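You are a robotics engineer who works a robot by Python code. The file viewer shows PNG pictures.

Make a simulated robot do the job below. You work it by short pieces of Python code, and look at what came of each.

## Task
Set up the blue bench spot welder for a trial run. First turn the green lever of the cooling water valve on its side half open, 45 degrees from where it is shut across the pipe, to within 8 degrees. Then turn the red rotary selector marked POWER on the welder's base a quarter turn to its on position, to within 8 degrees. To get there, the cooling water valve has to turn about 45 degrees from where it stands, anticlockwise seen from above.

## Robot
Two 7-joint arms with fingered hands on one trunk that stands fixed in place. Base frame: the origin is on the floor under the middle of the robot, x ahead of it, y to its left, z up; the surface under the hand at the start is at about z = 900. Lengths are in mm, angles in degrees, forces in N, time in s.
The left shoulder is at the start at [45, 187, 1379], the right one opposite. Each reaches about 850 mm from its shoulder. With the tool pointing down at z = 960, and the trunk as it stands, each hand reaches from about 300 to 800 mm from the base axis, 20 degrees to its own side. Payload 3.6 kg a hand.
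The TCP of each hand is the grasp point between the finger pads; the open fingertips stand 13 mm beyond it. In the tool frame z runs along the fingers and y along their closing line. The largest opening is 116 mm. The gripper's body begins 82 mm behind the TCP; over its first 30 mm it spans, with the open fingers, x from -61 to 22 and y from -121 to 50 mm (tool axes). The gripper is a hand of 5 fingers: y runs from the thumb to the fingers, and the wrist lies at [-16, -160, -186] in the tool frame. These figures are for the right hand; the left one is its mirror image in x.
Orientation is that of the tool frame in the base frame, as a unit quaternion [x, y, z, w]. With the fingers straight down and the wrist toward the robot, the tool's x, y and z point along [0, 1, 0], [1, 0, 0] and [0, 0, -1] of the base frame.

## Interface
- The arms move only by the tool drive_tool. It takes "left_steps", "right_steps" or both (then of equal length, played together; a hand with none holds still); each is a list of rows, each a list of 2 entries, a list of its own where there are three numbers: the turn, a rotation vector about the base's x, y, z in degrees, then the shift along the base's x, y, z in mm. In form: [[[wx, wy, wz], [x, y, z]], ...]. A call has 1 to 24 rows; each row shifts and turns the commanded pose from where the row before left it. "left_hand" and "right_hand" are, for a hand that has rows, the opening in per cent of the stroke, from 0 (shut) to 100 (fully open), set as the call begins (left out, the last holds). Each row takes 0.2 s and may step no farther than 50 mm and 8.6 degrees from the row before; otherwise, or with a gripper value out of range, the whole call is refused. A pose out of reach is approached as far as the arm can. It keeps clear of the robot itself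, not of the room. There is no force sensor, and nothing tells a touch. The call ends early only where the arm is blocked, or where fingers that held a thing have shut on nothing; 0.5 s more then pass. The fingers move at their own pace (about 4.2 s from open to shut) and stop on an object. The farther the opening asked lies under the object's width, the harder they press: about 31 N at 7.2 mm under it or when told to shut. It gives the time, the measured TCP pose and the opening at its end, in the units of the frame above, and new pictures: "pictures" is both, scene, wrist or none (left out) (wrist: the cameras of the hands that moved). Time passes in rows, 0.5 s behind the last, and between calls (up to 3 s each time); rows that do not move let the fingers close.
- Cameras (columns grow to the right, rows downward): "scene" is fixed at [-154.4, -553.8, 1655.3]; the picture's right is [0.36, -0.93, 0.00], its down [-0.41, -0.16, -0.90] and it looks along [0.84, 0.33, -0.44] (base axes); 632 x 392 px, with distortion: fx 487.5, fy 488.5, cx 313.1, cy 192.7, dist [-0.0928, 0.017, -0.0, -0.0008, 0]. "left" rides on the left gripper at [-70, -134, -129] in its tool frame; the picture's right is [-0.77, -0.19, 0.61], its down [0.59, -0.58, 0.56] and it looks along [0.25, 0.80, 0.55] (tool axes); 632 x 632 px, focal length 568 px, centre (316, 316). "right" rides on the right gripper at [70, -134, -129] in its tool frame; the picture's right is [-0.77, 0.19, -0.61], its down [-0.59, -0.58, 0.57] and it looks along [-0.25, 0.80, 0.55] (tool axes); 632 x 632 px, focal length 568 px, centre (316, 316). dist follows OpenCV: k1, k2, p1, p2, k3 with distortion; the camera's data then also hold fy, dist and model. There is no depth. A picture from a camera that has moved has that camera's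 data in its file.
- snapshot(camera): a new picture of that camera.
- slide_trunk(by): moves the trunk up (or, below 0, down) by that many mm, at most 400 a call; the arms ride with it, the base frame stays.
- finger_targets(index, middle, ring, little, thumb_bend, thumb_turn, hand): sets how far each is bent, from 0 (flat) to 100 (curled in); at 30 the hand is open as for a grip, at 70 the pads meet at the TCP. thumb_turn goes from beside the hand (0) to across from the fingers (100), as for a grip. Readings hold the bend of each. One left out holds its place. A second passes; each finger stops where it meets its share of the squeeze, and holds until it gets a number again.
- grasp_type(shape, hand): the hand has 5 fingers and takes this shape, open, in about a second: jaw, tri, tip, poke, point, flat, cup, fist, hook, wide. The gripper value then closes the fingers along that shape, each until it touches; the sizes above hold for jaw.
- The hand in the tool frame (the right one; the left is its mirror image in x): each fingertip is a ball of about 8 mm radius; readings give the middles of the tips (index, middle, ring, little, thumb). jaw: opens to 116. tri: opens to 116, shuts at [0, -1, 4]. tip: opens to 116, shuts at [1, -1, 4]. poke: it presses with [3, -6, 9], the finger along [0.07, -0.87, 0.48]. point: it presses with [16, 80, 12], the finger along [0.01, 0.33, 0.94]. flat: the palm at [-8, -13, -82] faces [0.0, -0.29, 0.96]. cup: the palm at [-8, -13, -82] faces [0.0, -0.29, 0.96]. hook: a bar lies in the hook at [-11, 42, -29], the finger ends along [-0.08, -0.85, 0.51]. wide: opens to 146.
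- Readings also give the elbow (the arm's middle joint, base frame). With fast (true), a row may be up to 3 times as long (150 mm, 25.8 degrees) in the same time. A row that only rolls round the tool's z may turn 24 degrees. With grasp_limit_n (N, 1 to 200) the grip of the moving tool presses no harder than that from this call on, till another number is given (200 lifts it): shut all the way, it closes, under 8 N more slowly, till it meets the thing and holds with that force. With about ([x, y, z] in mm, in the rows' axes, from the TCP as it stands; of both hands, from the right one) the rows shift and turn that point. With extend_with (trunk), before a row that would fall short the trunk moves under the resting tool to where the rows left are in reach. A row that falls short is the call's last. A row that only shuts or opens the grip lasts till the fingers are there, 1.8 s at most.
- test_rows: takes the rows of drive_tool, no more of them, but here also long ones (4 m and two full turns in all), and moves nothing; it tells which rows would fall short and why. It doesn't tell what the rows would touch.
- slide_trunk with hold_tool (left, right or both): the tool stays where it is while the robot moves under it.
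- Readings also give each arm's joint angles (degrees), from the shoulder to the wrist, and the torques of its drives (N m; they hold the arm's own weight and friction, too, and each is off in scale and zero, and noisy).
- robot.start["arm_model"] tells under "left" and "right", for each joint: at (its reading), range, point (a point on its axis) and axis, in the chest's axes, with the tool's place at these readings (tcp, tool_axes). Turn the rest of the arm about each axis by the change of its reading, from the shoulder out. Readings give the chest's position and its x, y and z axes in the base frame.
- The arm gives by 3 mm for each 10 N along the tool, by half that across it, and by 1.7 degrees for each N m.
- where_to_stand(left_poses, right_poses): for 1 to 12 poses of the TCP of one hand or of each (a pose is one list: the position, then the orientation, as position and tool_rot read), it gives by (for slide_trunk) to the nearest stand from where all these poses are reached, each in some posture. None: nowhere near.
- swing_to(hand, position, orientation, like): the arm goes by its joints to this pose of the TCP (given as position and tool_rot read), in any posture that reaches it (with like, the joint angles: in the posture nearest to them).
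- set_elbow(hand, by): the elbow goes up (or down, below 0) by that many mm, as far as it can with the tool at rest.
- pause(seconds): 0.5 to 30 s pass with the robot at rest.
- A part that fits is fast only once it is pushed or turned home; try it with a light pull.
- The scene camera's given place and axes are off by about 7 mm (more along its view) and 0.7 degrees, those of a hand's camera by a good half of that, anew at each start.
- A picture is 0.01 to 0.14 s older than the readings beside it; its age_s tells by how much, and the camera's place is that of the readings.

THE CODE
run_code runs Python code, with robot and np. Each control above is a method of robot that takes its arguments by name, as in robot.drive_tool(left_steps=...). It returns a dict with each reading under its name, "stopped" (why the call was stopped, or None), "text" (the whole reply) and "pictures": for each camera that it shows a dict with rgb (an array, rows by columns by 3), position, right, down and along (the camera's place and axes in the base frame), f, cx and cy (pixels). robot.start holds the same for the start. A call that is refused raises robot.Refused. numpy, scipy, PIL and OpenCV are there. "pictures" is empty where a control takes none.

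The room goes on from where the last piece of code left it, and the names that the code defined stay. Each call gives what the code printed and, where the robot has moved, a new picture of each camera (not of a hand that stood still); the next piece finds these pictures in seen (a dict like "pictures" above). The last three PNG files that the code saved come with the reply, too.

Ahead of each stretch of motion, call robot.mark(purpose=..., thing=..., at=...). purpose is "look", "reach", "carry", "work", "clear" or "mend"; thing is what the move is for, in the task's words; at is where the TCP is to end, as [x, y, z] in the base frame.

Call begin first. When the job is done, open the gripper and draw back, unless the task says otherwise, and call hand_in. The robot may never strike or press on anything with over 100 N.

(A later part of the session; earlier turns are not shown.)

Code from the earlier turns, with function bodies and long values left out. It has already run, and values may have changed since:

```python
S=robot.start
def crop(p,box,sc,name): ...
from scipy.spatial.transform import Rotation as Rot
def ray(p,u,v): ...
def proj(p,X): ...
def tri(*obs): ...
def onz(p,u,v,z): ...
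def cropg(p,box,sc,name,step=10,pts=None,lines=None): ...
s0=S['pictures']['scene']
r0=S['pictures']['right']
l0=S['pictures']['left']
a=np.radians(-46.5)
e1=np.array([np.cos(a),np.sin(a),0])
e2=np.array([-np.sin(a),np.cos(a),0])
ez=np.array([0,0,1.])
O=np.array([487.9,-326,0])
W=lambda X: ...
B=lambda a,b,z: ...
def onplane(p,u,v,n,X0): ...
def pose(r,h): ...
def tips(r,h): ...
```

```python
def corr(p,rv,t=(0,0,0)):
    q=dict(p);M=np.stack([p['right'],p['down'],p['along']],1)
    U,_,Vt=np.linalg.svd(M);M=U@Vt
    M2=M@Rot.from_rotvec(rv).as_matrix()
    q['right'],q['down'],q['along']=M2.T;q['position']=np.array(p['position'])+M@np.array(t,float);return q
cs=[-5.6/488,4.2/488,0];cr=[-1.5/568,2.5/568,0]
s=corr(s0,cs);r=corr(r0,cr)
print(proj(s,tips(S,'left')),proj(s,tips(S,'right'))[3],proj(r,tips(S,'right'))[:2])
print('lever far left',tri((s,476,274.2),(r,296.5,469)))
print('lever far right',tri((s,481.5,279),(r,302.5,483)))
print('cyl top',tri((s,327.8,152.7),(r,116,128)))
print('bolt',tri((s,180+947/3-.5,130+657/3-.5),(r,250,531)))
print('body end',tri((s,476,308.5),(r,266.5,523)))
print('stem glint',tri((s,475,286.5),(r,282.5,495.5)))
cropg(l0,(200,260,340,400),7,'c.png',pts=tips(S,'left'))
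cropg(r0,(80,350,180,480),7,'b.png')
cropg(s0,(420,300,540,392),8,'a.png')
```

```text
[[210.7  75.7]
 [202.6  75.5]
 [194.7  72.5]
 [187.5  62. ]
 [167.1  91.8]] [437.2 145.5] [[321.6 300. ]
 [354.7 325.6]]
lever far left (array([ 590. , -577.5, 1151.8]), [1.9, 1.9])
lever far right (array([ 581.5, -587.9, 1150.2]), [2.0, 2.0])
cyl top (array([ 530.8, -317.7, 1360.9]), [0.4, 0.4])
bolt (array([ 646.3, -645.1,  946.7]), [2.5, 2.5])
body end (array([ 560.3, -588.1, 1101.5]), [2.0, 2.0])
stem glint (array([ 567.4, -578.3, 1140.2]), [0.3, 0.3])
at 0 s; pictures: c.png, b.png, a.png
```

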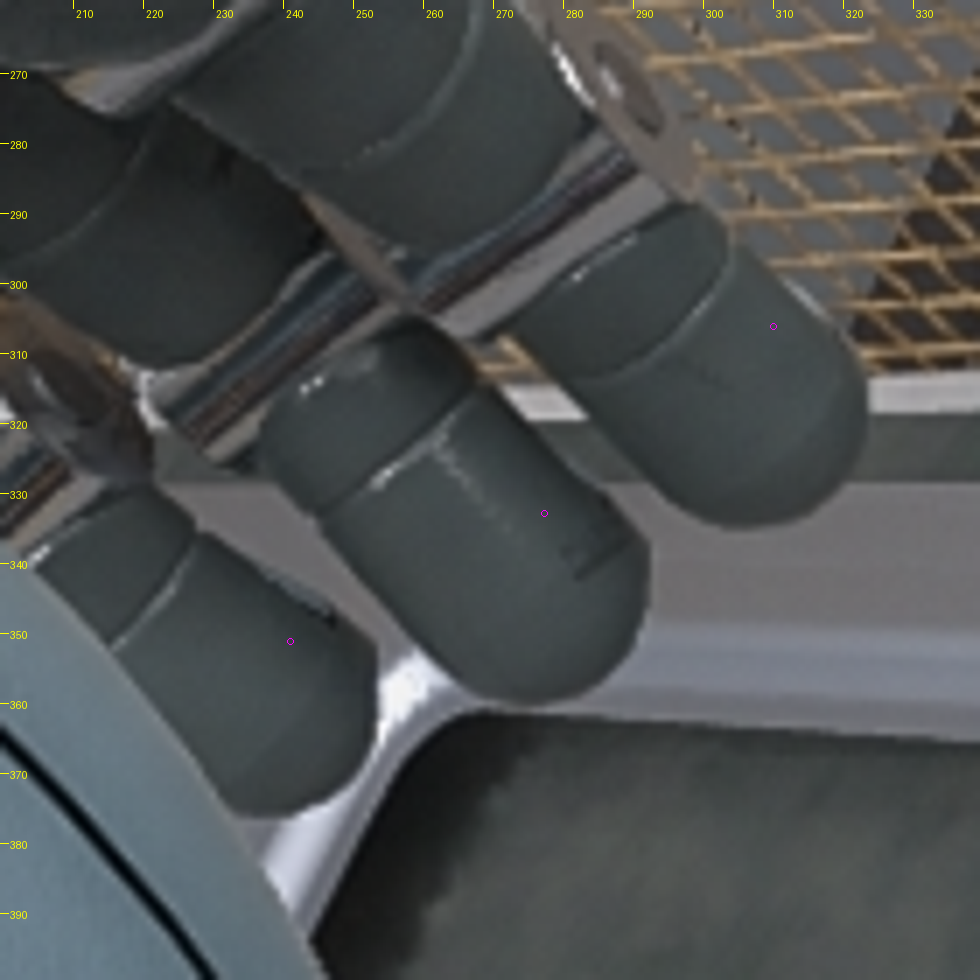

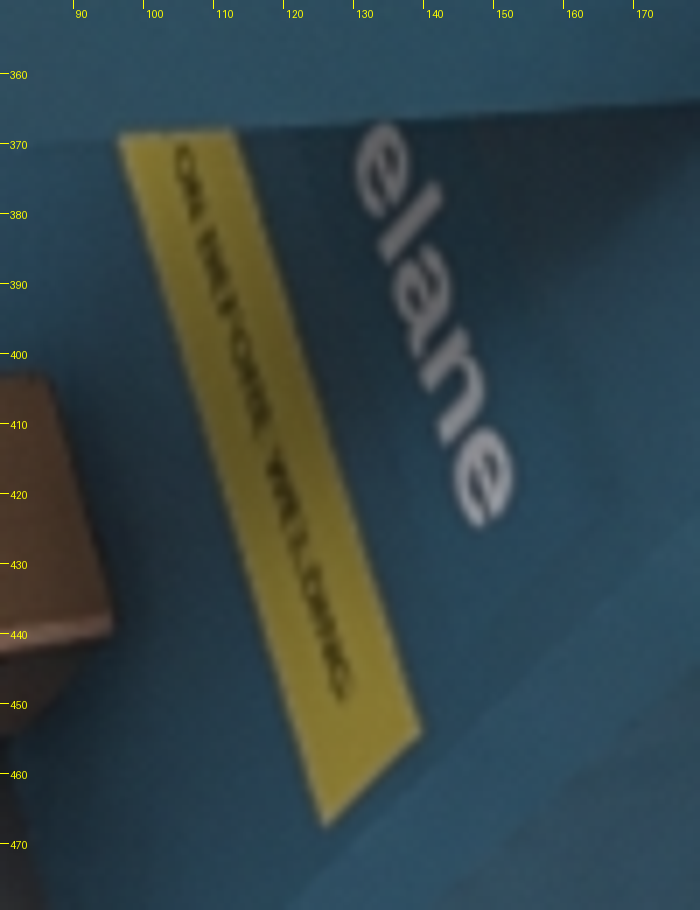

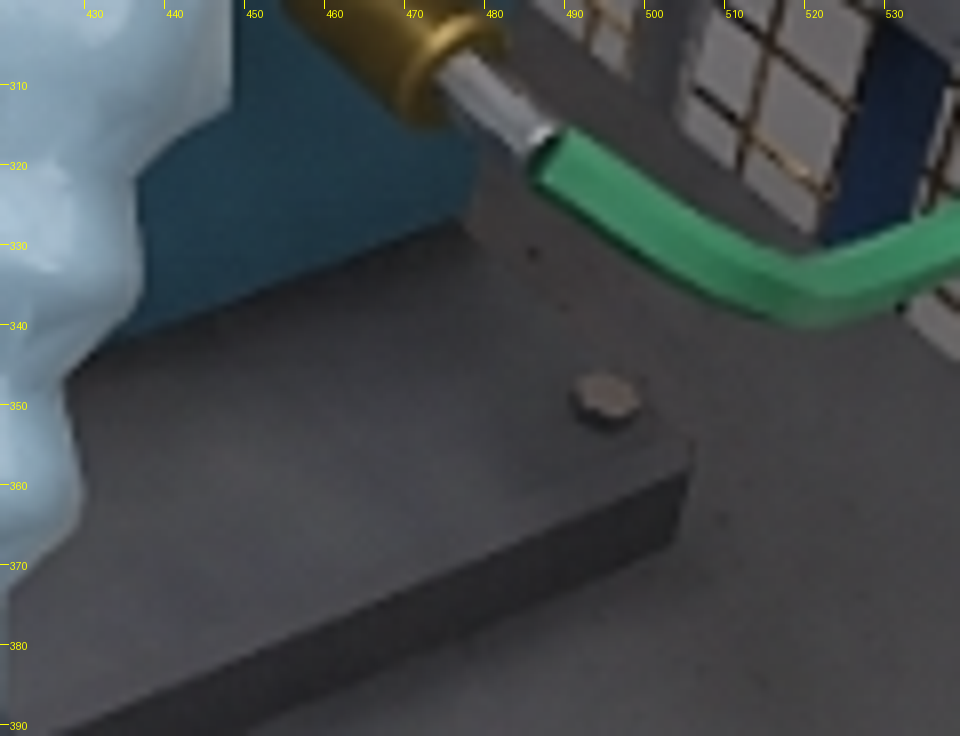

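```python
O=np.array([530.8,-317.7,0])
print('edge dir',np.degrees(np.arctan2(*(onz(r,250,550,938)-onz(r,20,630,938))[1::-1])),np.degrees(np.arctan2(*(onz(s,505,358,938)-onz(s,427,391,938))[1::-1])))
for z in (930,935,940):
  print(z,'front bottom',W(onz(r,98,510,z)),W(onz(r,235,480.5,z)),'bolt',W(onz(r,91,586,z+5)),W(onz(r,250,531,z+5)),W(onz(s,495.5,349,z+5)),'edge',W(onz(r,20,630,z)),'FL',W(onz(s,230+145/8,270+365/8,z)),'bolt left',W(onz(s,230+877/8-.5,270+165/8-.5,z+5)),'BR',W(onz(s,180+978/3,130+675/3,z)))
print('pipe wall',W(onz(r,233.8,438,1102)),'lever',W(onz(r,218,501.5,1150)),W(onz(r,299.5,476.5,1150)))
print('lever',onz(r,218,501.5,1150),onz(r,299.5,476.5,1150))
print('col top corner',W(onplane(r,268,356,e2,B(0,-75,0))),W(onplane(s,504,196,e2,B(0,-75,0))))
print('arm',W(onplane(r,213,328,e2,B(0,-35,0))),W(onplane(r,180,363,e2,B(0,-35,0))),W(onplane(s,312,239,e2,B(0,-35,0))),W(onplane(s,312,267,e2,B(0,-35,0))))
print('electrode',W(onplane(s,230+762/8-.5,270+395/8-.5,e2,O)))
for u,v in [(292,302.5),(323,351.5),(328,293)]: print('table',W(onz(s,u,v,1020)))
print('table r',W(onz(r,20,500,1020)))
for z in (960,970,980): print('red',W(onz(s,264.5,309,z)),W(onz(s,285.5,302.5,z)),onz(s,281,304,z))
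AM=S['arm_model']
def fk(h,q,rd):
    m=AM[h];R=np.eye(3);t=np.zeros(3);pts=[]
    for i in range(7):
        p=np.array(m['point'][i]);ax=np.array(m['axis'][i]);ax=ax/np.linalg.norm(ax)
        pts.append(R@p+t)
        Ri=Rot.from_rotvec(ax*np.radians(q[i]-m['at'][i])).as_matrix()
        t=R@(p-Ri@p)+t;R=R@Ri
    C=np.array(rd['chest axes']).T;c=np.array(rd['chest position'])
    return c+C@(R@np.array(m['tcp'])+t),C@R@np.array(m['tool_axes']).T,c+np.array(pts)@C.T
print(fk('right',S['right_joint angles'],S))
```

```text
edge dir -46.74185041327192 -44.80909369227745
930 front bottom [151.6 -69.7 930. ] [337.8 -72.1 930. ] bolt [ 124.  -143.1  935. ] [ 329.2 -139.7  935. ] [ 323.5 -135.3  935. ] edge [  57.  -159.3  930. ] FL [-110.7  164.   930. ] bolt left [111.3 163.9 935. ] BR [ 336.2 -153.8  930. ]
935 front bottom [149.1 -71.1 935. ] [333.9 -73.5 935. ] bolt [ 121.8 -143.9  940. ] [ 325.3 -140.5  940. ] [ 319.2 -138.9  940. ] edge [  55.4 -159.9  935. ] FL [-112.   158.3  935. ] bolt left [108.4 158.2 940. ] BR [ 331.8 -157.3  935. ]
940 front bottom [146.7 -72.5 940. ] [329.9 -74.9 940. ] bolt [ 119.6 -144.7  945. ] [ 321.4 -141.3  945. ] [ 314.8 -142.6  945. ] edge [  53.7 -160.6  940. ] FL [-113.3  152.6  940. ] bolt left [105.6 152.5 945. ] BR [ 327.5 -160.8  940. ]
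pipe wall [ 217.2  -78.1 1102. ] lever [ 139.9 -146.  1150. ] [ 233.5 -142.6 1150. ]
lever [ 521.2 -519.7 1150. ] [ 588.1 -585.2 1150. ]
col top corner [ 148.6  -75.  1254. ] [ 320.9  -75.  1256.9]
arm [ 127.8  -35.  1231.5] [ 127.2  -35.  1179.1] [ -41.   -35.  1229.2] [ -40.8  -35.  1173.6]
electrode [   0.7   -0.  1017.4]
table [ -41.7   66.7 1020. ]
table [ -37.8  -79.9 1020. ]
table [  37.5   66.9 1020. ]
table r [  44.8  -71.6 1020. ]
red [-79.8 137.3 960. ] [-30.5 140.7 960. ] [ 603.6 -191.6  960. ]
red [-83.  125.9 970. ] [-34.4 129.2 970. ] [ 592.7 -196.8  970. ]
red [-86.2 114.4 980. ] [-38.3 117.7 980. ] [ 581.8 -202.   980. ]
(array([ 396.6, -448.5, 1402.2]), array([[-0.,  1., -0.],
       [ 1.,  0., -0.],
       [-0., -0., -1.]]), array([[  25. , -125. , 1358.7],
       [  27.7, -193. , 1358.9],
       [  32. , -286.3, 1353.2],
       [  60.3, -504.6, 1362.7],
       [ 120.7, -511. , 1437.8],
       [ 236.7, -464.6, 1588.7],
       [ 277.5, -464.7, 1551.9]]))
at 0 s; pictures: none, as the robot has not moved
```

```python
Rd=Rot.from_quat([2**-.5,2**-.5,0,0])
def ori(yaw,pitch,roll=0): return Rot.from_euler('z',yaw,degrees=True)*Rot.from_euler('y',pitch,degrees=True)*Rot.from_euler('x',roll,degrees=True)*Rd
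def rows_from(P0,R0,poses):
    rows=[]
    for P,R in poses:
        rows.append([np.degrees((R*R0.inv()).as_rotvec()).round(3).tolist(),(P-P0).round(2).tolist()]);P0,R0=P,R
    return rows
def seg(P0,R0,P1,R1,n=None,dl=35,da=6,ease=True):
    w=(R1*R0.inv()).as_rotvec()
    if n is None: n=int(np.ceil(max(np.linalg.norm(P1-P0)/dl,np.degrees(np.linalg.norm(w))/da,1)*(1.25 if ease else 1)))
    ts=np.arange(1,n+1)/n
    if ease: ts=0.5*ts+0.5*(3*ts**2-2*ts**3)
    return [(P0+(P1-P0)*t,Rot.from_rotvec(w*t)*R0) for t in ts]
tipR=np.array([16,77.4,4.5])
P0,R0=pose(S,'right')
print(ori(0,19).apply([0.01,.33,.94]))
for yaw,pitch in [(10,19),(20,19),(20,12),(30,12)]:
    R1=ori(yaw,pitch)
    ps=[(X-R1.apply(tipR),R1) for X in (B(158,-115,1200),B(158,-115,1138),np.array([517,-557,1138.]))]
    t=robot.test_rows(right_steps=rows_from(P0,R0,ps))
    print(yaw,pitch,t['text'],[ (P+R.apply([-16,-160,-186])) for P,R in ps])
```

```text
[ 0.  0. -1.]
10 19 every row is in reach
right fingertips at the last pose, as now bent (base frame): [[506.0, -565.0, 1141.0], [509.0, -584.0, 1141.0], [514.0, -601.0, 1146.0], [523.0, -616.0, 1165.0], [384.0, -596.0, 1186.0]] [array([ 401.7, -571.2, 1457.4]), array([ 401.7, -571.2, 1395.4]), array([ 362.6, -616.7, 1395.4])]
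20 19 every row is in reach
right fingertips at the last pose, as now bent (base frame): [[508.0, -566.0, 1141.0], [514.0, -584.0, 1141.0], [522.0, -601.0, 1146.0], [534.0, -613.0, 1165.0], [393.0, -618.0, 1186.0]] [array([ 414.4, -597.1, 1457.4]), array([ 414.4, -597.1, 1395.4]), array([ 375.3, -642.6, 1395.4])]
20 12 every row is in reach
right fingertips at the last pose, as now bent (base frame): [[508.0, -567.0, 1140.0], [514.0, -584.0, 1140.0], [521.0, -601.0, 1145.0], [531.0, -615.0, 1164.0], [389.0, -619.0, 1169.0]] [array([ 386.1, -607.4, 1435.7]), array([ 386.1, -607.4, 1373.7]), array([ 347. , -652.9, 1373.7])]
30 12 every row is in reach
right fingertips at the last pose, as now bent (base frame): [[509.0, -568.0, 1140.0], [519.0, -584.0, 1140.0], [529.0, -599.0, 1145.0], [540.0, -611.0, 1164.0], [401.0, -641.0, 1169.0]] [array([ 405.3, -635.5, 1435.7]), array([ 405.3, -635.5, 1373.7]), array([ 366.2, -681. , 1373.7])]
at 0 s; pictures: scene
```

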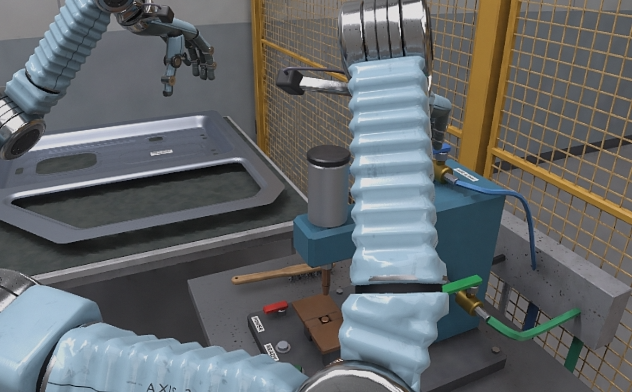

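```python
R1=ori(15,15)
P1=B(150,-119,1205)-R1.apply(tipR)
robot.mark(purpose='reach',thing='green lever of the cooling water valve',at=(B(158,-117,1140)-R1.apply(tipR)).round().tolist())
g=robot.grasp_type(shape='point',hand='right')
print(g['text'])
P0,R0=pose(g,'right')
m1=robot.drive_tool(right_steps=rows_from(P0,R0,seg(P0,R0,P1,R1,n=9)),pictures='both')
print(m1['text']);print(tips(m1,'right'))
cmdR=(P1,R1)
```

```text
clock: 1.6
left_position: [619.2, -2.9, 1429.1]
left_tool_rot: [0.707, 0.707, 0.0, 0.0]
left_gripper_width: 115.9
left_shape: jaw
left_bend: [30.0, 30.0, 30.0, 30.0, 30.0, 98.0]
left_fingertips: [[-9.3, 65.2, 4.1], [10.7, 66.3, 5.4], [28.3, 65.1, 0.4], [43.7, 65.4, -20.0], [0.1, -67.6, 4.2]]
left_joint angles: [90.7, 20.7, -23.1, 76.7, 29.7, -108.1, 40.3]
left_joint torques: [19.77, 6.94, 6.5, 0.27, -0.88, 0.75, 0.13]
left_elbow: [358.7, 185.6, 1404.8]
right_position: [397.5, -448.8, 1402.8]
right_tool_rot: [0.707, 0.707, 0.0, -0.001]
right_gripper_width: 0.0
right_shape: point
right_bend: [21.0, 98.0, 98.0, 96.0, 98.0, 84.0]
right_fingertips: [[15.5, 81.4, 1.8], [-10.0, -27.2, -51.4], [-25.4, -31.2, -55.9], [-37.8, -33.2, -59.3], [20.4, 30.6, -37.8]]
right_joint angles: [7.6, 86.4, 45.1, 104.8, 86.7, -94.4, 13.8]
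right_joint torques: [6.86, 9.44, 7.65, 0.07, -0.32, 1.46, 0.05]
right_elbow: [59.3, -505.8, 1363.1]
trunk travel left (down, up): [-552.0, 210.0]
chest position: [5.3, -0.9, 1358.9]
chest axes: [[0.9999, 0.0, -0.0157], [0.0, 1.0, 0.0004], [0.0157, -0.0004, 0.9999]]
clock: 4.0
left_position: [619.1, -2.9, 1429.1]
left_tool_rot: [0.707, 0.707, 0.0, 0.0]
left_gripper_width: 115.9
left_shape: jaw
left_bend: [30.0, 30.0, 30.0, 30.0, 30.0, 98.0]
left_fingertips: [[-9.3, 65.2, 4.1], [10.7, 66.3, 5.4], [28.3, 65.1, 0.4], [43.7, 65.4, -20.0], [0.1, -67.6, 4.2]]
left_joint angles: [90.7, 20.7, -23.1, 76.7, 29.7, -108.1, 40.3]
left_joint torques: [19.81, 6.73, 5.99, -0.42, -0.89, 0.71, 0.04]
left_elbow: [358.7, 185.6, 1404.8]
right_position: [481.0, -541.2, 1229.9]
right_tool_rot: [0.603, 0.787, -0.103, -0.079]
right_gripper_width: 0.0
right_shape: point
right_bend: [23.0, 100.0, 100.0, 100.0, 100.0, 88.0]
right_fingertips: [[16.1, 77.3, 4.3], [-9.9, -27.1, -53.3], [-24.6, -31.2, -60.7], [-37.7, -32.2, -66.6], [18.0, 30.3, -37.7]]
right_joint angles: [30.8, 79.5, 2.2, 67.4, 86.0, -85.8, -27.3]
right_joint torques: [10.39, 11.03, 9.4, 2.49, 0.26, 1.15, 0.18]
right_elbow: [134.3, -489.9, 1337.9]
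right joints allow a turn about the tool's z of: [140.0, -20.0]
trunk travel left (down, up): [-552.0, 210.0]
chest position: [5.3, -0.9, 1358.9]
chest axes: [[0.9999, 0.0001, -0.0157], [-0.0001, 1.0, 0.0004], [0.0157, -0.0004, 0.9999]]
[[ 547.9 -506.5 1205.8]
 [ 471.5 -554.  1288.4]
 [ 473.4 -568.7 1296.6]
 [ 477.3 -581.2 1302.5]
 [ 514.  -513.7 1258.5]]
at 4 s; pictures: scene, right
```

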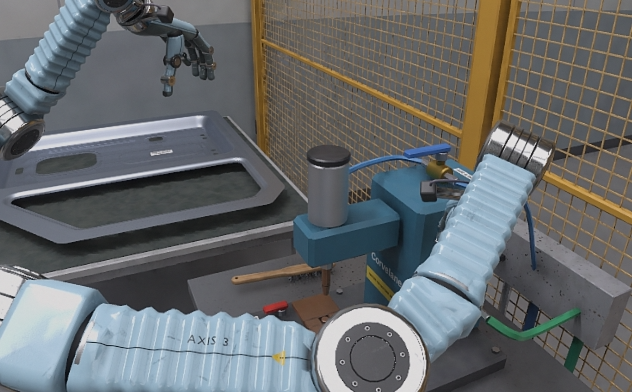

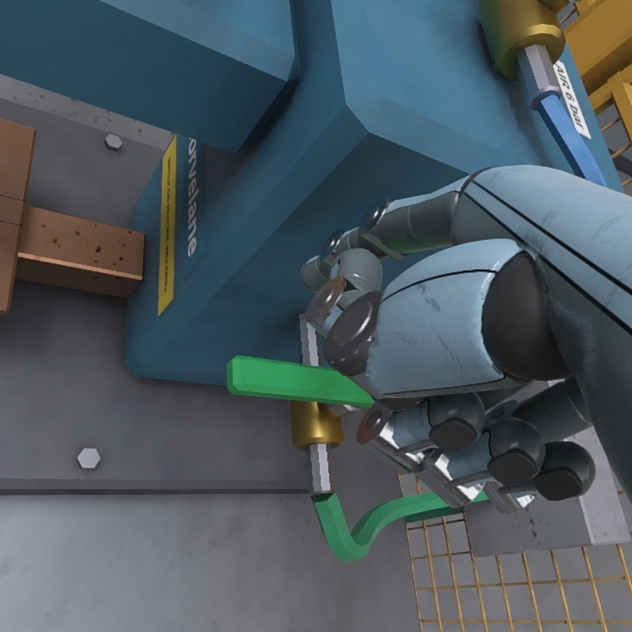

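```python
r1raw=seen['right'];s1raw=seen['scene']
r1=corr(r1raw,cr)
cropg(r1,(215,300,395,510),5,'a.png',pts=[B(140,-146,1150),B(220,-143,1102),B(220,-143,1140),B(217,-78,1102)])
cropg(r1,(0,100,400,500),2.5,'b.png',step=20)
cropg(r1,(215,340,295,410),12,'c.png')
```

```text
at 4 s; pictures: a.png, b.png, c.png
```

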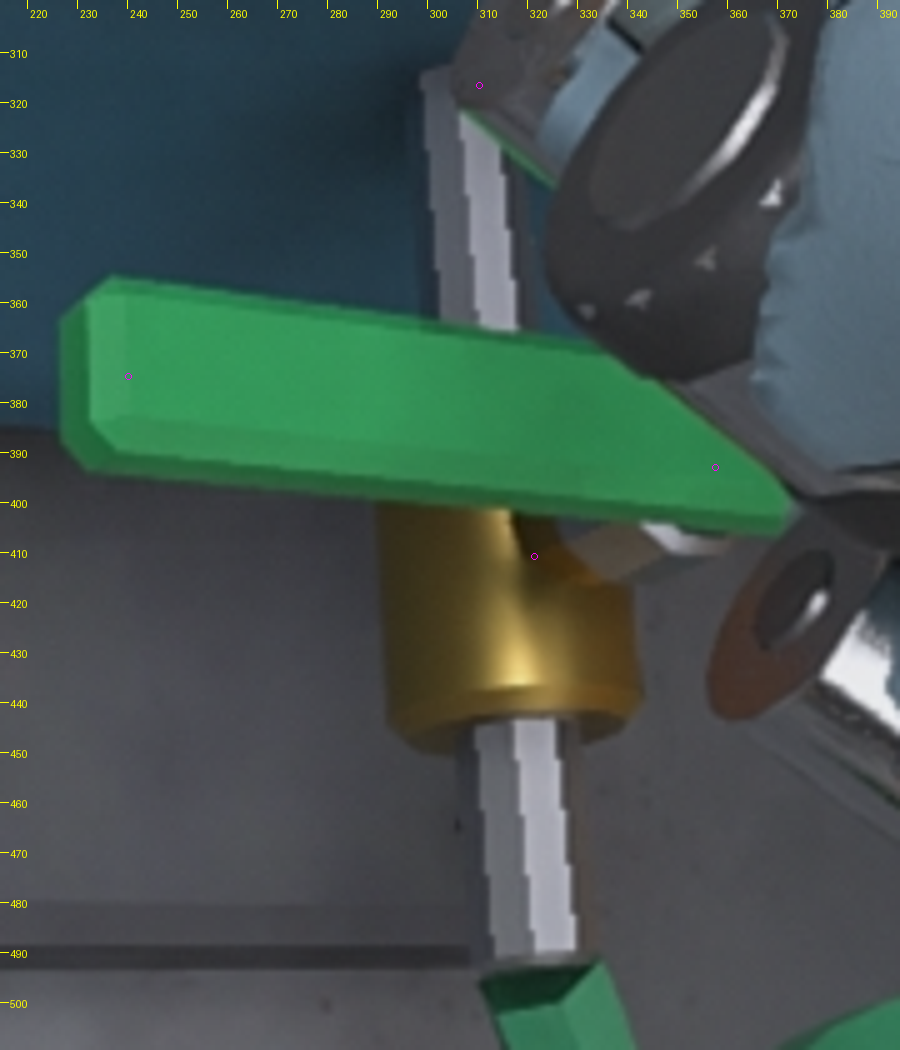

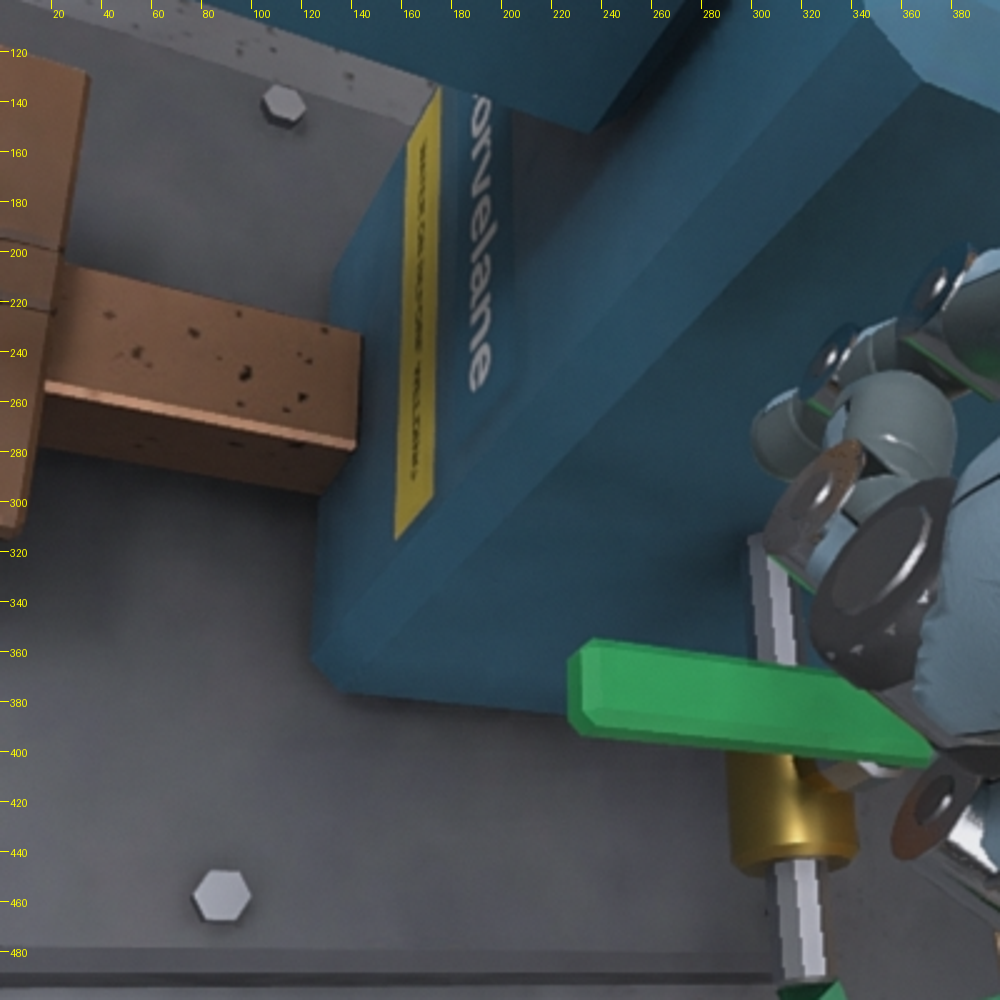

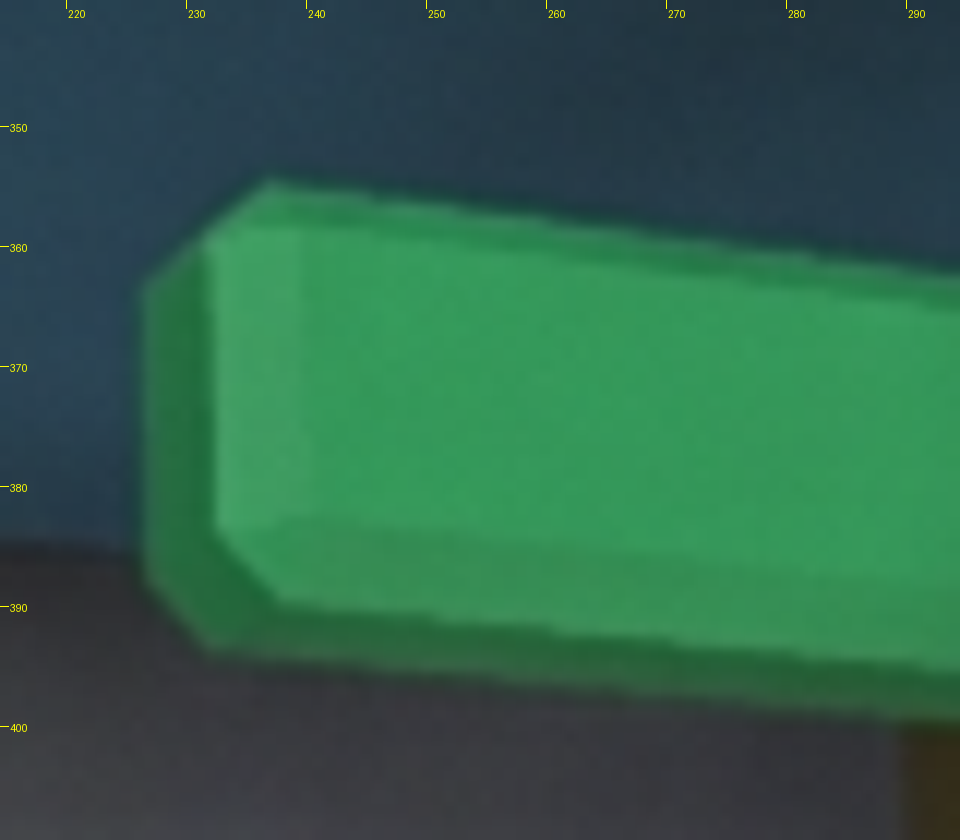

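```python
from scipy.optimize import least_squares
views={'s':(s0,'s'),'r0':(r0,'r'),'r1':(r1raw,'r'),'l0':(l0,'l')}
pts={
 'lev_nl':[('r0',213.7,492.5),('r1',231.8,359.3)],
 'lev_nr':[('r0',222.5,511),('r1',237.7,389.5)],
 'lev_nlb':[('r0',209.5,497),('r1',226.2,363.8)],
 'lev_nrb':[('r0',218.3,514.3),('r1',231.8,393.8)],
 'lev_fl':[('s',476,274.2),('r0',296,469)],
 'lev_fr':[('s',481.5,279),('r0',302.5,484)],
 'boltR':[('r0',91,586),('r1',88.3,457.5)],
 'boltB':[('s',495.5,349),('r0',250,531)],
 'boltL':[('s',339.1,290.1),('r1',113.5,140.5)],
 'cyl':[('s',327.8,152.7),('r0',116,128)],
 'bodyend':[('s',476,308.5),('r0',266.5,523),('r1',317.5,444.5)],
 'pipeend':[('s',488,318.5),('r1',322,493)],
 'lab1':[('r0',125.9,467.5),('r1',157.6,315.5)],
 'lab2':[('r0',139.7,454.2),('r1',173,297.5)],
 'armcorner':[('r0',180.5,363),('r1',236,152.5)],
 'cu':[('r0',95.5,438.5),('r1',141.8,277)],
 'coltop':[('r0',271.5,357),('r1',368.5,131)],
 'tabl':[('s',328,293),('r1',35,129.5)],
}
tl=tips(S,'left');tr=tips(S,'right')
known=[('s',tl[0],211,76),('s',tl[1],203,75.7),('s',tl[2],195.5,72.2),('s',tl[3],187.3,62),('s',tl[4],167,92),('s',tr[3],437,145),
       ('r0',tr[0],322,300.5),('r0',tr[1],354.3,325.3),('r1',tips(m1,'right')[0],316.5,274),
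       ('l0',tl[0],306.3,318),('l0',tl[1],275,343),('l0',tl[2],237,359.5)]
def BA():
    names=list(pts);vs=[v for v in views if v!='s']
    def unpack(x):
        cal={c:(x[6*i:6*i+3],x[6*i+3:6*i+6]) for i,c in enumerate('srl')}
        cams={}
        for v,(p,c) in views.items():
            q=corr(p,*cal[c])
            if v!='s':
                j=18+6*vs.index(v);q=corr(q,x[j:j+3],x[j+3:j+6])
            cams[v]=q
        return cal,cams,dict(zip(names,x[18+6*len(vs):].reshape(-1,3)))
    def res(x):
        cal,cams,X=unpack(x);e=[]
        for n in names:
            for v,u,w in pts[n]: e+=list((proj(cams[v],X[n])[0]-[u,w])/.7)
        for v,Y,u,w in known: e+=list((proj(cams[v],Y)[0]-[u,w])/(0.8 if v=='s' else 1.5))
        for c,k in zip('srl',(1,.6,.6)): e+=list(cal[c][0]/np.radians(.6*k))+list(cal[c][1]/(6*k))
        for i in range(len(vs)):
            j=18+6*i;e+=list(x[j:j+3]/np.radians(.08))+list(x[j+3:j+6]/.4)
        return np.array(e)
    x0=np.concatenate([np.zeros(18+6*len(vs))]+[tri(*[(views[v][0],u,w) for v,u,w in pts[n]])[0] for n in names])
    o=least_squares(res,x0,x_scale='jac',loss='soft_l1')
    print('cost',o.cost,'max',np.abs(o.fun).max())
    return unpack(o.x)
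cal,cams,X=BA()
for c in cal: print(c,np.degrees(cal[c][0]).round(2).tolist(),cal[c][1])
for n in X: print(n,X[n],W(X[n]))
ang=lambda v:np.degrees(np.arctan2(v[1],v[0]))
zt=X['lev_nr'][2]
print('lever dir',ang(onz(cams['r1'],237.7,389.5,zt)-onz(cams['r1'],370,402.5,zt)),ang(onz(cams['r0'],222.5,511,zt)-onz(cams['r0'],301,486,zt)))
print('pipe dir',ang(X['bodyend']-X['pipeend']),ang(onz(cams['r1'],307,316,X['bodyend'][2])-onz(cams['r1'],322,493,X['bodyend'][2])),'bolts',ang(X['boltR']-X['boltB']),'base edge',ang(onz(cams['r1'],0,488.5,935)-onz(cams['r1'],305,489,935)))
```

```text
cost 10.433606889028956 max 1.635344380870227
s [-0.51, 0.39, -0.03] [1.3 2.  1.2]
r [-0.43, -0.27, 0.08] [ 1.9 -0.7  0.4]
l [0.11, 0.05, -0.07] [ 1.3 -4.  -0.6]
lev_nl [ 521.9 -511.4 1150.9] [ 134.4 -139.8 1150.9]
lev_nr [ 513.  -524.  1150.5] [ 137.4 -154.9 1150.5]
lev_nlb [ 521.1 -511.5 1145.2] [ 133.9 -140.4 1145.2]
lev_nrb [ 512.9 -524.1 1144. ] [ 137.4 -155.1 1144. ]
lev_fl [ 586.8 -575.6 1152.8] [ 225.6 -136.9 1152.8]
lev_fr [ 576.8 -586.  1152.5] [ 226.2 -151.3 1152.5]
boltR [ 504.5 -501.8  943.2] [ 115.4 -145.8  943.2]
boltB [ 641.4 -642.4  948.7] [ 311.7 -143.2  948.7]
boltL [ 722.8 -287.5  937.7] [110.3 160.1 937.7]
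cyl [ 528.6 -317.7 1361.4] [  -1.5   -1.5 1361.4]
bodyend [ 556.4 -586.1 1103.7] [ 212.3 -166.1 1103.7]
pipeend [ 537.5 -606.7 1102. ] [ 214.2 -194.1 1102. ]
lab1 [ 574.2 -459.5 1034.7] [ 132.7  -66.1 1034.7]
lab2 [ 574.  -459.7 1065.1] [ 132.8  -66.4 1065.1]
armcorner [ 590.5 -433.  1178.2] [ 124.7  -36.1 1178.2]
cu [ 609.  -423.7  995.5] [130.7 -16.3 995.5]
coltop [ 571.9 -477.  1258.7] [ 143.8  -79.9 1258.7]
tabl [ 613.2 -294.  1016. ] [  39.5   76.1 1016. ]
lever dir 134.76671350279614 135.28244929181702
pipe dir 47.370750384046026 44.4931977008696 bolts 134.24805092699097 base edge 134.57695286951747
at 4 s; pictures: none, as the robot has not moved
```

```python
PV=np.array([572.8,-571.8,0])
uu=lambda t:np.array([np.cos(np.radians(t)),np.sin(np.radians(t)),0])
def fpos(t,rad=62,z=1144,off=16.7): return PV+rad*uu(t)+off*uu(t-90)+z*ez
def cam_at(p,rd,h,P,R):
    P0,R0=pose(rd,h);D=R*R0.inv();q=dict(p)
    for k in ('right','down','along'): q[k]=D.apply(p[k])
    q['position']=P+D.apply(p['position']-P0);return q
def lever(t,z=1150.5,PV=PV,a=79,b=-13.5,w=9): return [PV+x*uu(t)+y*uu(t+90)+z*ez for x,y in [(a,w),(a,-w),(b,-w),(b,w),(a,w)]]
tipR=np.array(m1['right_fingertips'][0])
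for nm,yaw,rad in (('a',15,58),('b',28,58)):
    Re=ori(yaw,15);q=cam_at(cams['r1'],m1,'right',fpos(180,rad)-Re.apply(tipR),Re)
    cropg(q,(220,180,520,420),3,nm+'.png',step=20,lines=[lever(180),lever(180,1144)])
cropg(cams['r1'],(215,300,395,510),5,'c.png',lines=[lever(134.8),[PV+1103*ez,PV+1150*ez]])
```

```text
at 4 s; pictures: a.png, b.png, c.png
```

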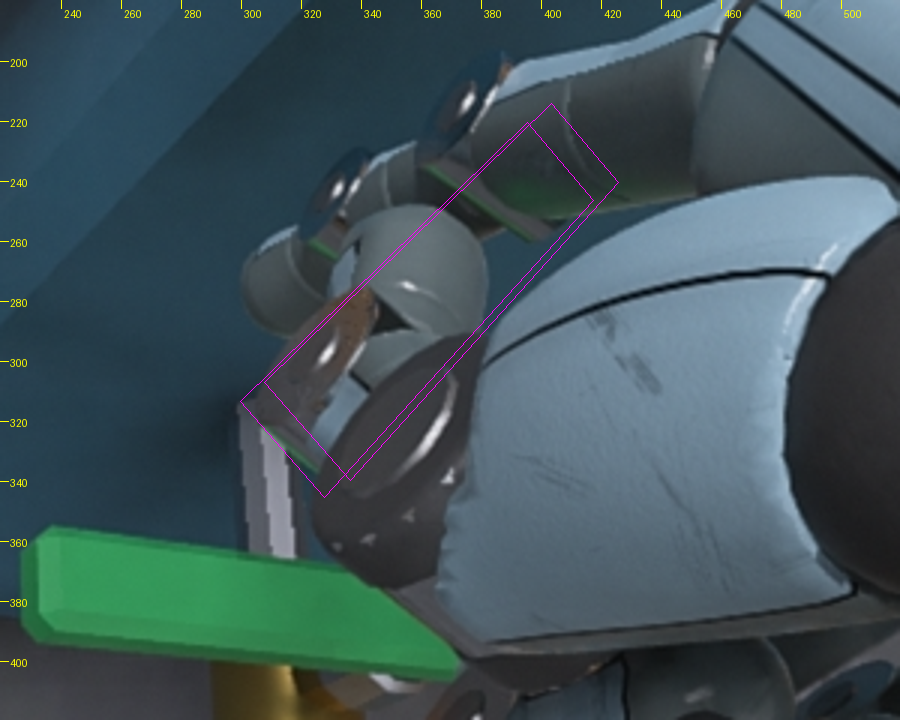

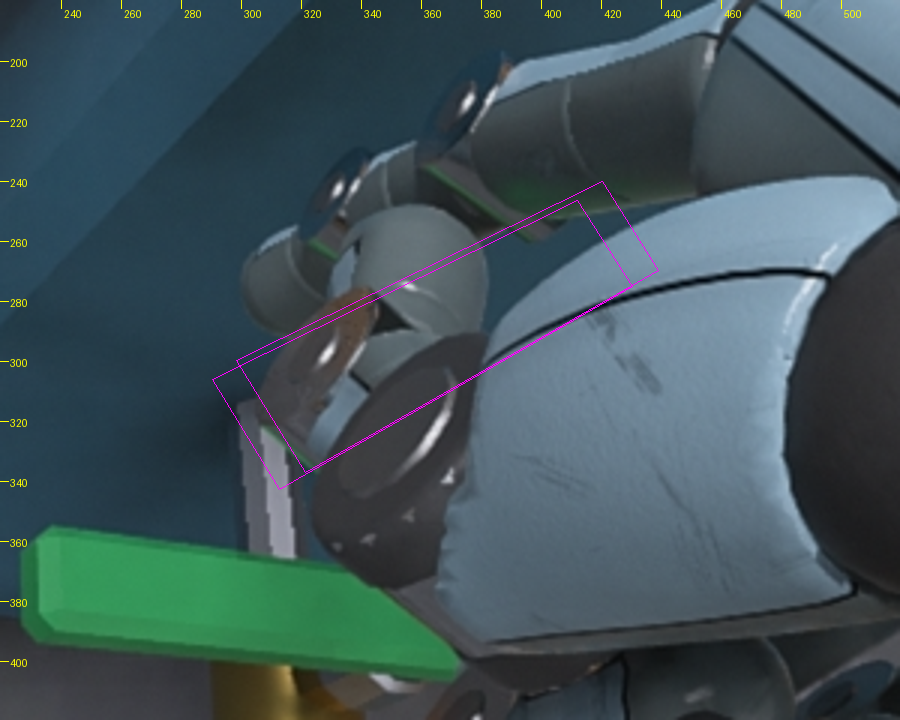

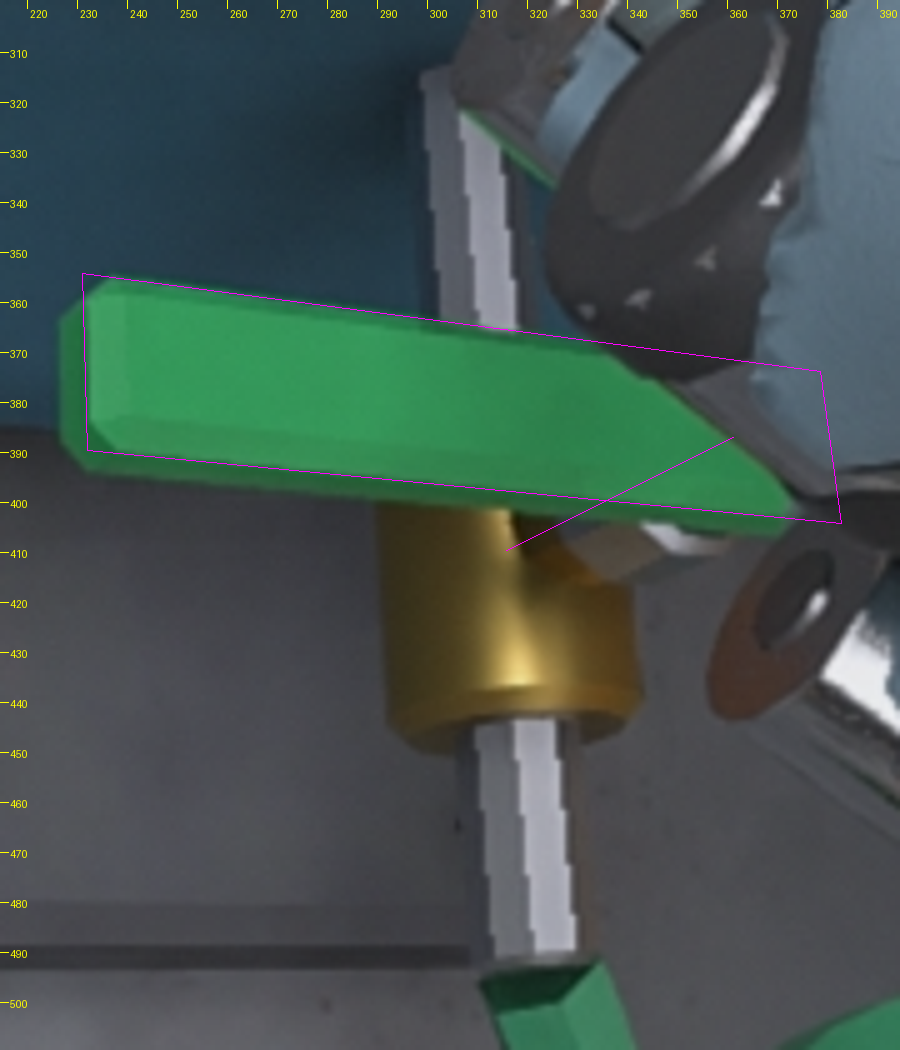

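```python
R2=ori(17,15);P2=fpos(127.5,58)-R2.apply(tipR)
print(W(fpos(127.5,58)))
robot.mark(purpose='reach',thing='green lever of the cooling water valve',at=P2.round().tolist())
m2=robot.drive_tool(right_steps=rows_from(*cmdR,seg(*cmdR,P2,R2,n=4)),pictures='none')
cmdR=(P2,R2)
def show(m,h):
    print(m['stopped'],m['clock'],{k[len(h)+1:]:m[k] for k in m if k.startswith(h)});print('tip',tips(m,h)[0])
show(m2,'right');print(fpos(127.5,58),P2)
```

```text
[ 157.3 -121.8 1144. ]
None 5.7 {'position': [484.4, -551.3, 1168.6], 'tool_rot': [0.59, 0.797, -0.105, -0.078], 'gripper_width': 0.0, 'shape': 'point', 'bend': [23.0, 100.0, 100.0, 100.0, 100.0, 88.0], 'fingertips': [[16.1, 77.3, 4.3], [-9.9, -27.1, -53.3], [-24.6, -31.2, -60.7], [-37.7, -32.2, -66.6], [18.0, 30.3, -37.7]], 'joint angles': [26.8, 75.1, 2.2, 64.4, 85.0, -81.1, -33.9], 'joint torques': [10.38, 11.6, 8.64, 2.42, 0.37, 0.87, 0.18], 'elbow': [132.6, -485.5, 1309.8], "joints allow a turn about the tool's z of": [100.0, -20.0]}
tip [ 550.  -514.4 1144.4]
[ 550.7 -515.6 1144. ] [ 485.1 -552.5 1168.2]
at 6 s; pictures: scene, right
```

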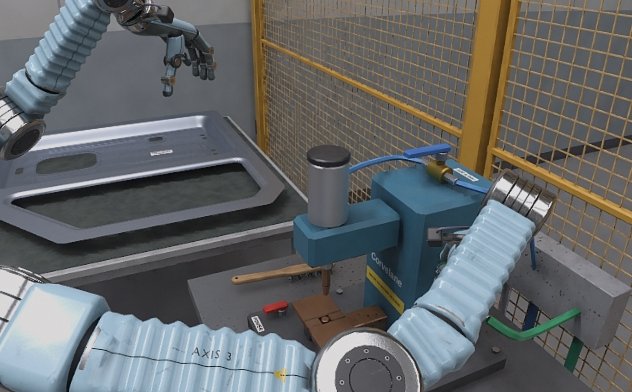

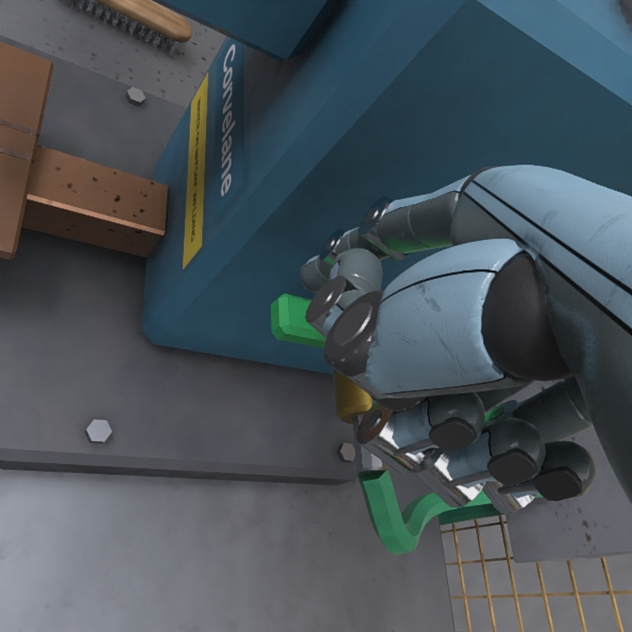

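```python
r2raw=seen['right'];r2=corr(r2raw,*cal['r'])
cropg(r2,(255,240,395,380),7,'a.png',lines=[lever(134.8)],pts=[X['lev_nl'],X['lev_nr'],X['lev_nlb'],X['lev_nrb'],tips(m2,'right')[0]])
n=12
ts=np.arange(1,n+1)/n;ts=.5*ts+.5*(3*ts**2-2*ts**3)
arc=[]
for t in ts:
    R=ori(17+9*t,15);arc.append((fpos(127.5+(180.5-127.5)*t,58)-R.apply(tipR),R))
print(robot.test_rows(right_steps=rows_from(*cmdR,arc))['text'])
P,R=arc[-1];print(np.linalg.norm(P+R.apply([-16,-160,-186])-[27.7,-193,1359]))
```

```text
every row is in reach
right fingertips at the last pose, as now bent (base frame): [[514.0, -555.0, 1145.0], [448.0, -616.0, 1228.0], [452.0, -631.0, 1235.0], [458.0, -642.0, 1241.0], [481.0, -569.0, 1197.0]]
580.7342195258615
at 6 s; pictures: scene, a.png
```

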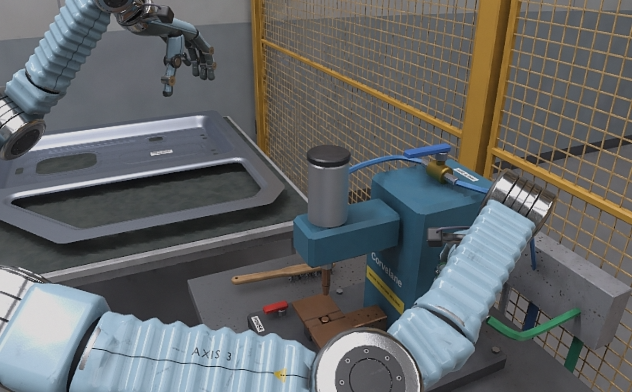

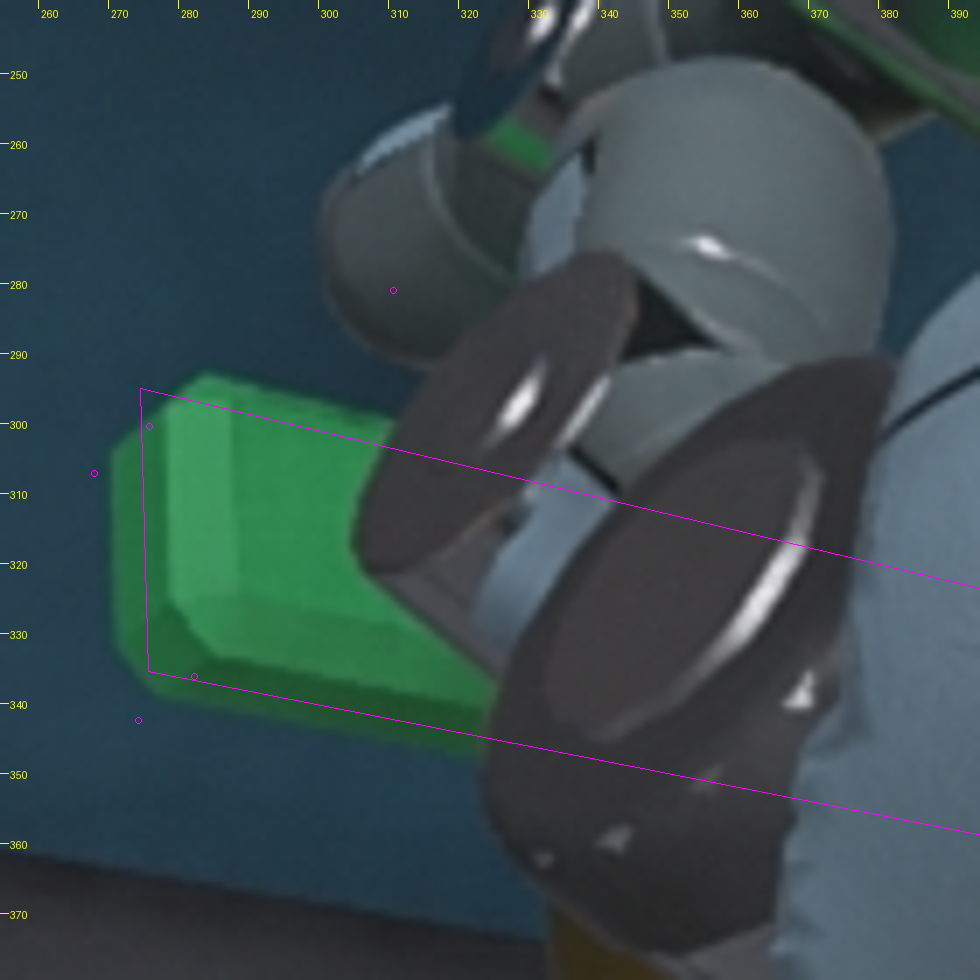

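```python
robot.mark(purpose='work',thing='green lever of the cooling water valve',at=arc[-1][0].round().tolist())
m3=robot.drive_tool(right_steps=rows_from(*cmdR,arc),pictures='none')
cmdR=arc[-1]
show(m3,'right');print(fpos(180.5,58),cmdR[0],cmdR[1].as_quat().round(3).tolist())
```

```text
None 8.4 {'position': [456.1, -598.3, 1169.2], 'tool_rot': [0.524, 0.842, -0.106, -0.066], 'gripper_width': 107.9, 'shape': 'point', 'bend': [24.0, 100.0, 100.0, 100.0, 100.0, 88.0], 'fingertips': [[16.1, 75.9, 4.9], [-9.9, -27.1, -53.3], [-24.6, -31.2, -60.7], [-37.7, -32.2, -66.6], [18.0, 30.3, -37.7]], 'joint angles': [33.0, 76.1, 1.9, 46.3, 88.3, -88.1, -57.2], 'joint torques': [9.2, 13.52, 6.21, 1.62, -0.64, 0.59, 0.07], 'elbow': [150.8, -483.6, 1324.6], "joints allow a turn about the tool's z of": [120.0, 0.0]}
tip [ 513.9 -551.9 1145.6]
[ 514.7 -555.6 1144. ] [ 455.6 -602.3 1168.2] [0.525, 0.841, -0.111, -0.069]
at 8 s; pictures: scene, right
```

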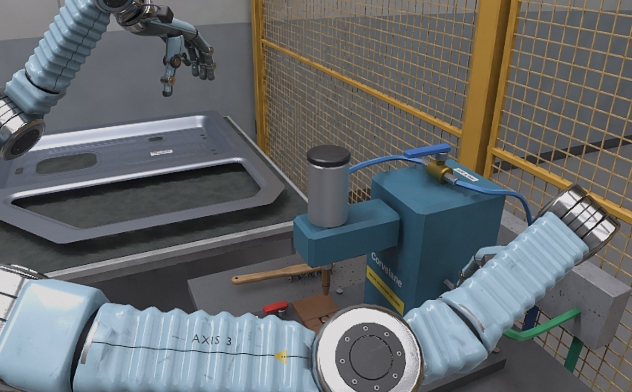

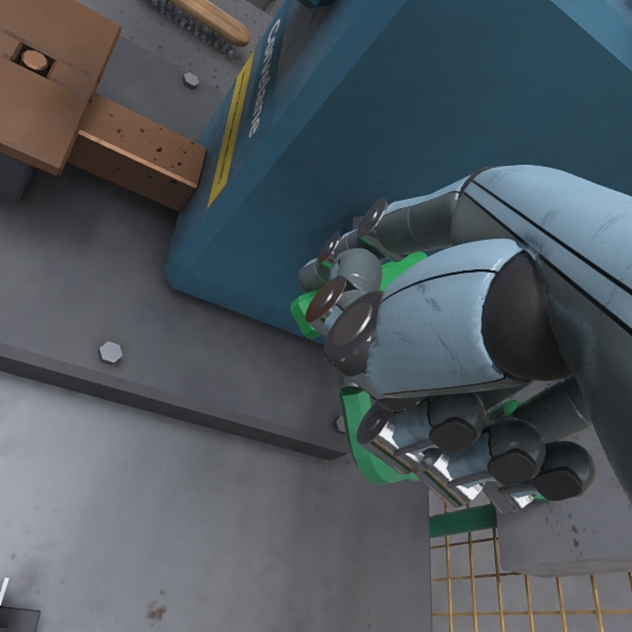

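```python
r3raw=seen['right'];r3=corr(r3raw,*cal['r'])
cropg(r3,(275,235,435,355),7,'a.png',lines=[lever(177)])
cropg(r3,(0,0,320,400),3,'b.png',step=20,pts=[X[k] for k in ('boltR','boltL','lab1','lab2','cu','tabl')])
cropg(r2,(0,40,380,480),2.5,'c.png',step=20,pts=[X[k] for k in ('boltR','boltL','lab1','lab2','cu','tabl','boltB','armcorner')])
```

```text
at 8 s; pictures: a.png, b.png, c.png
```

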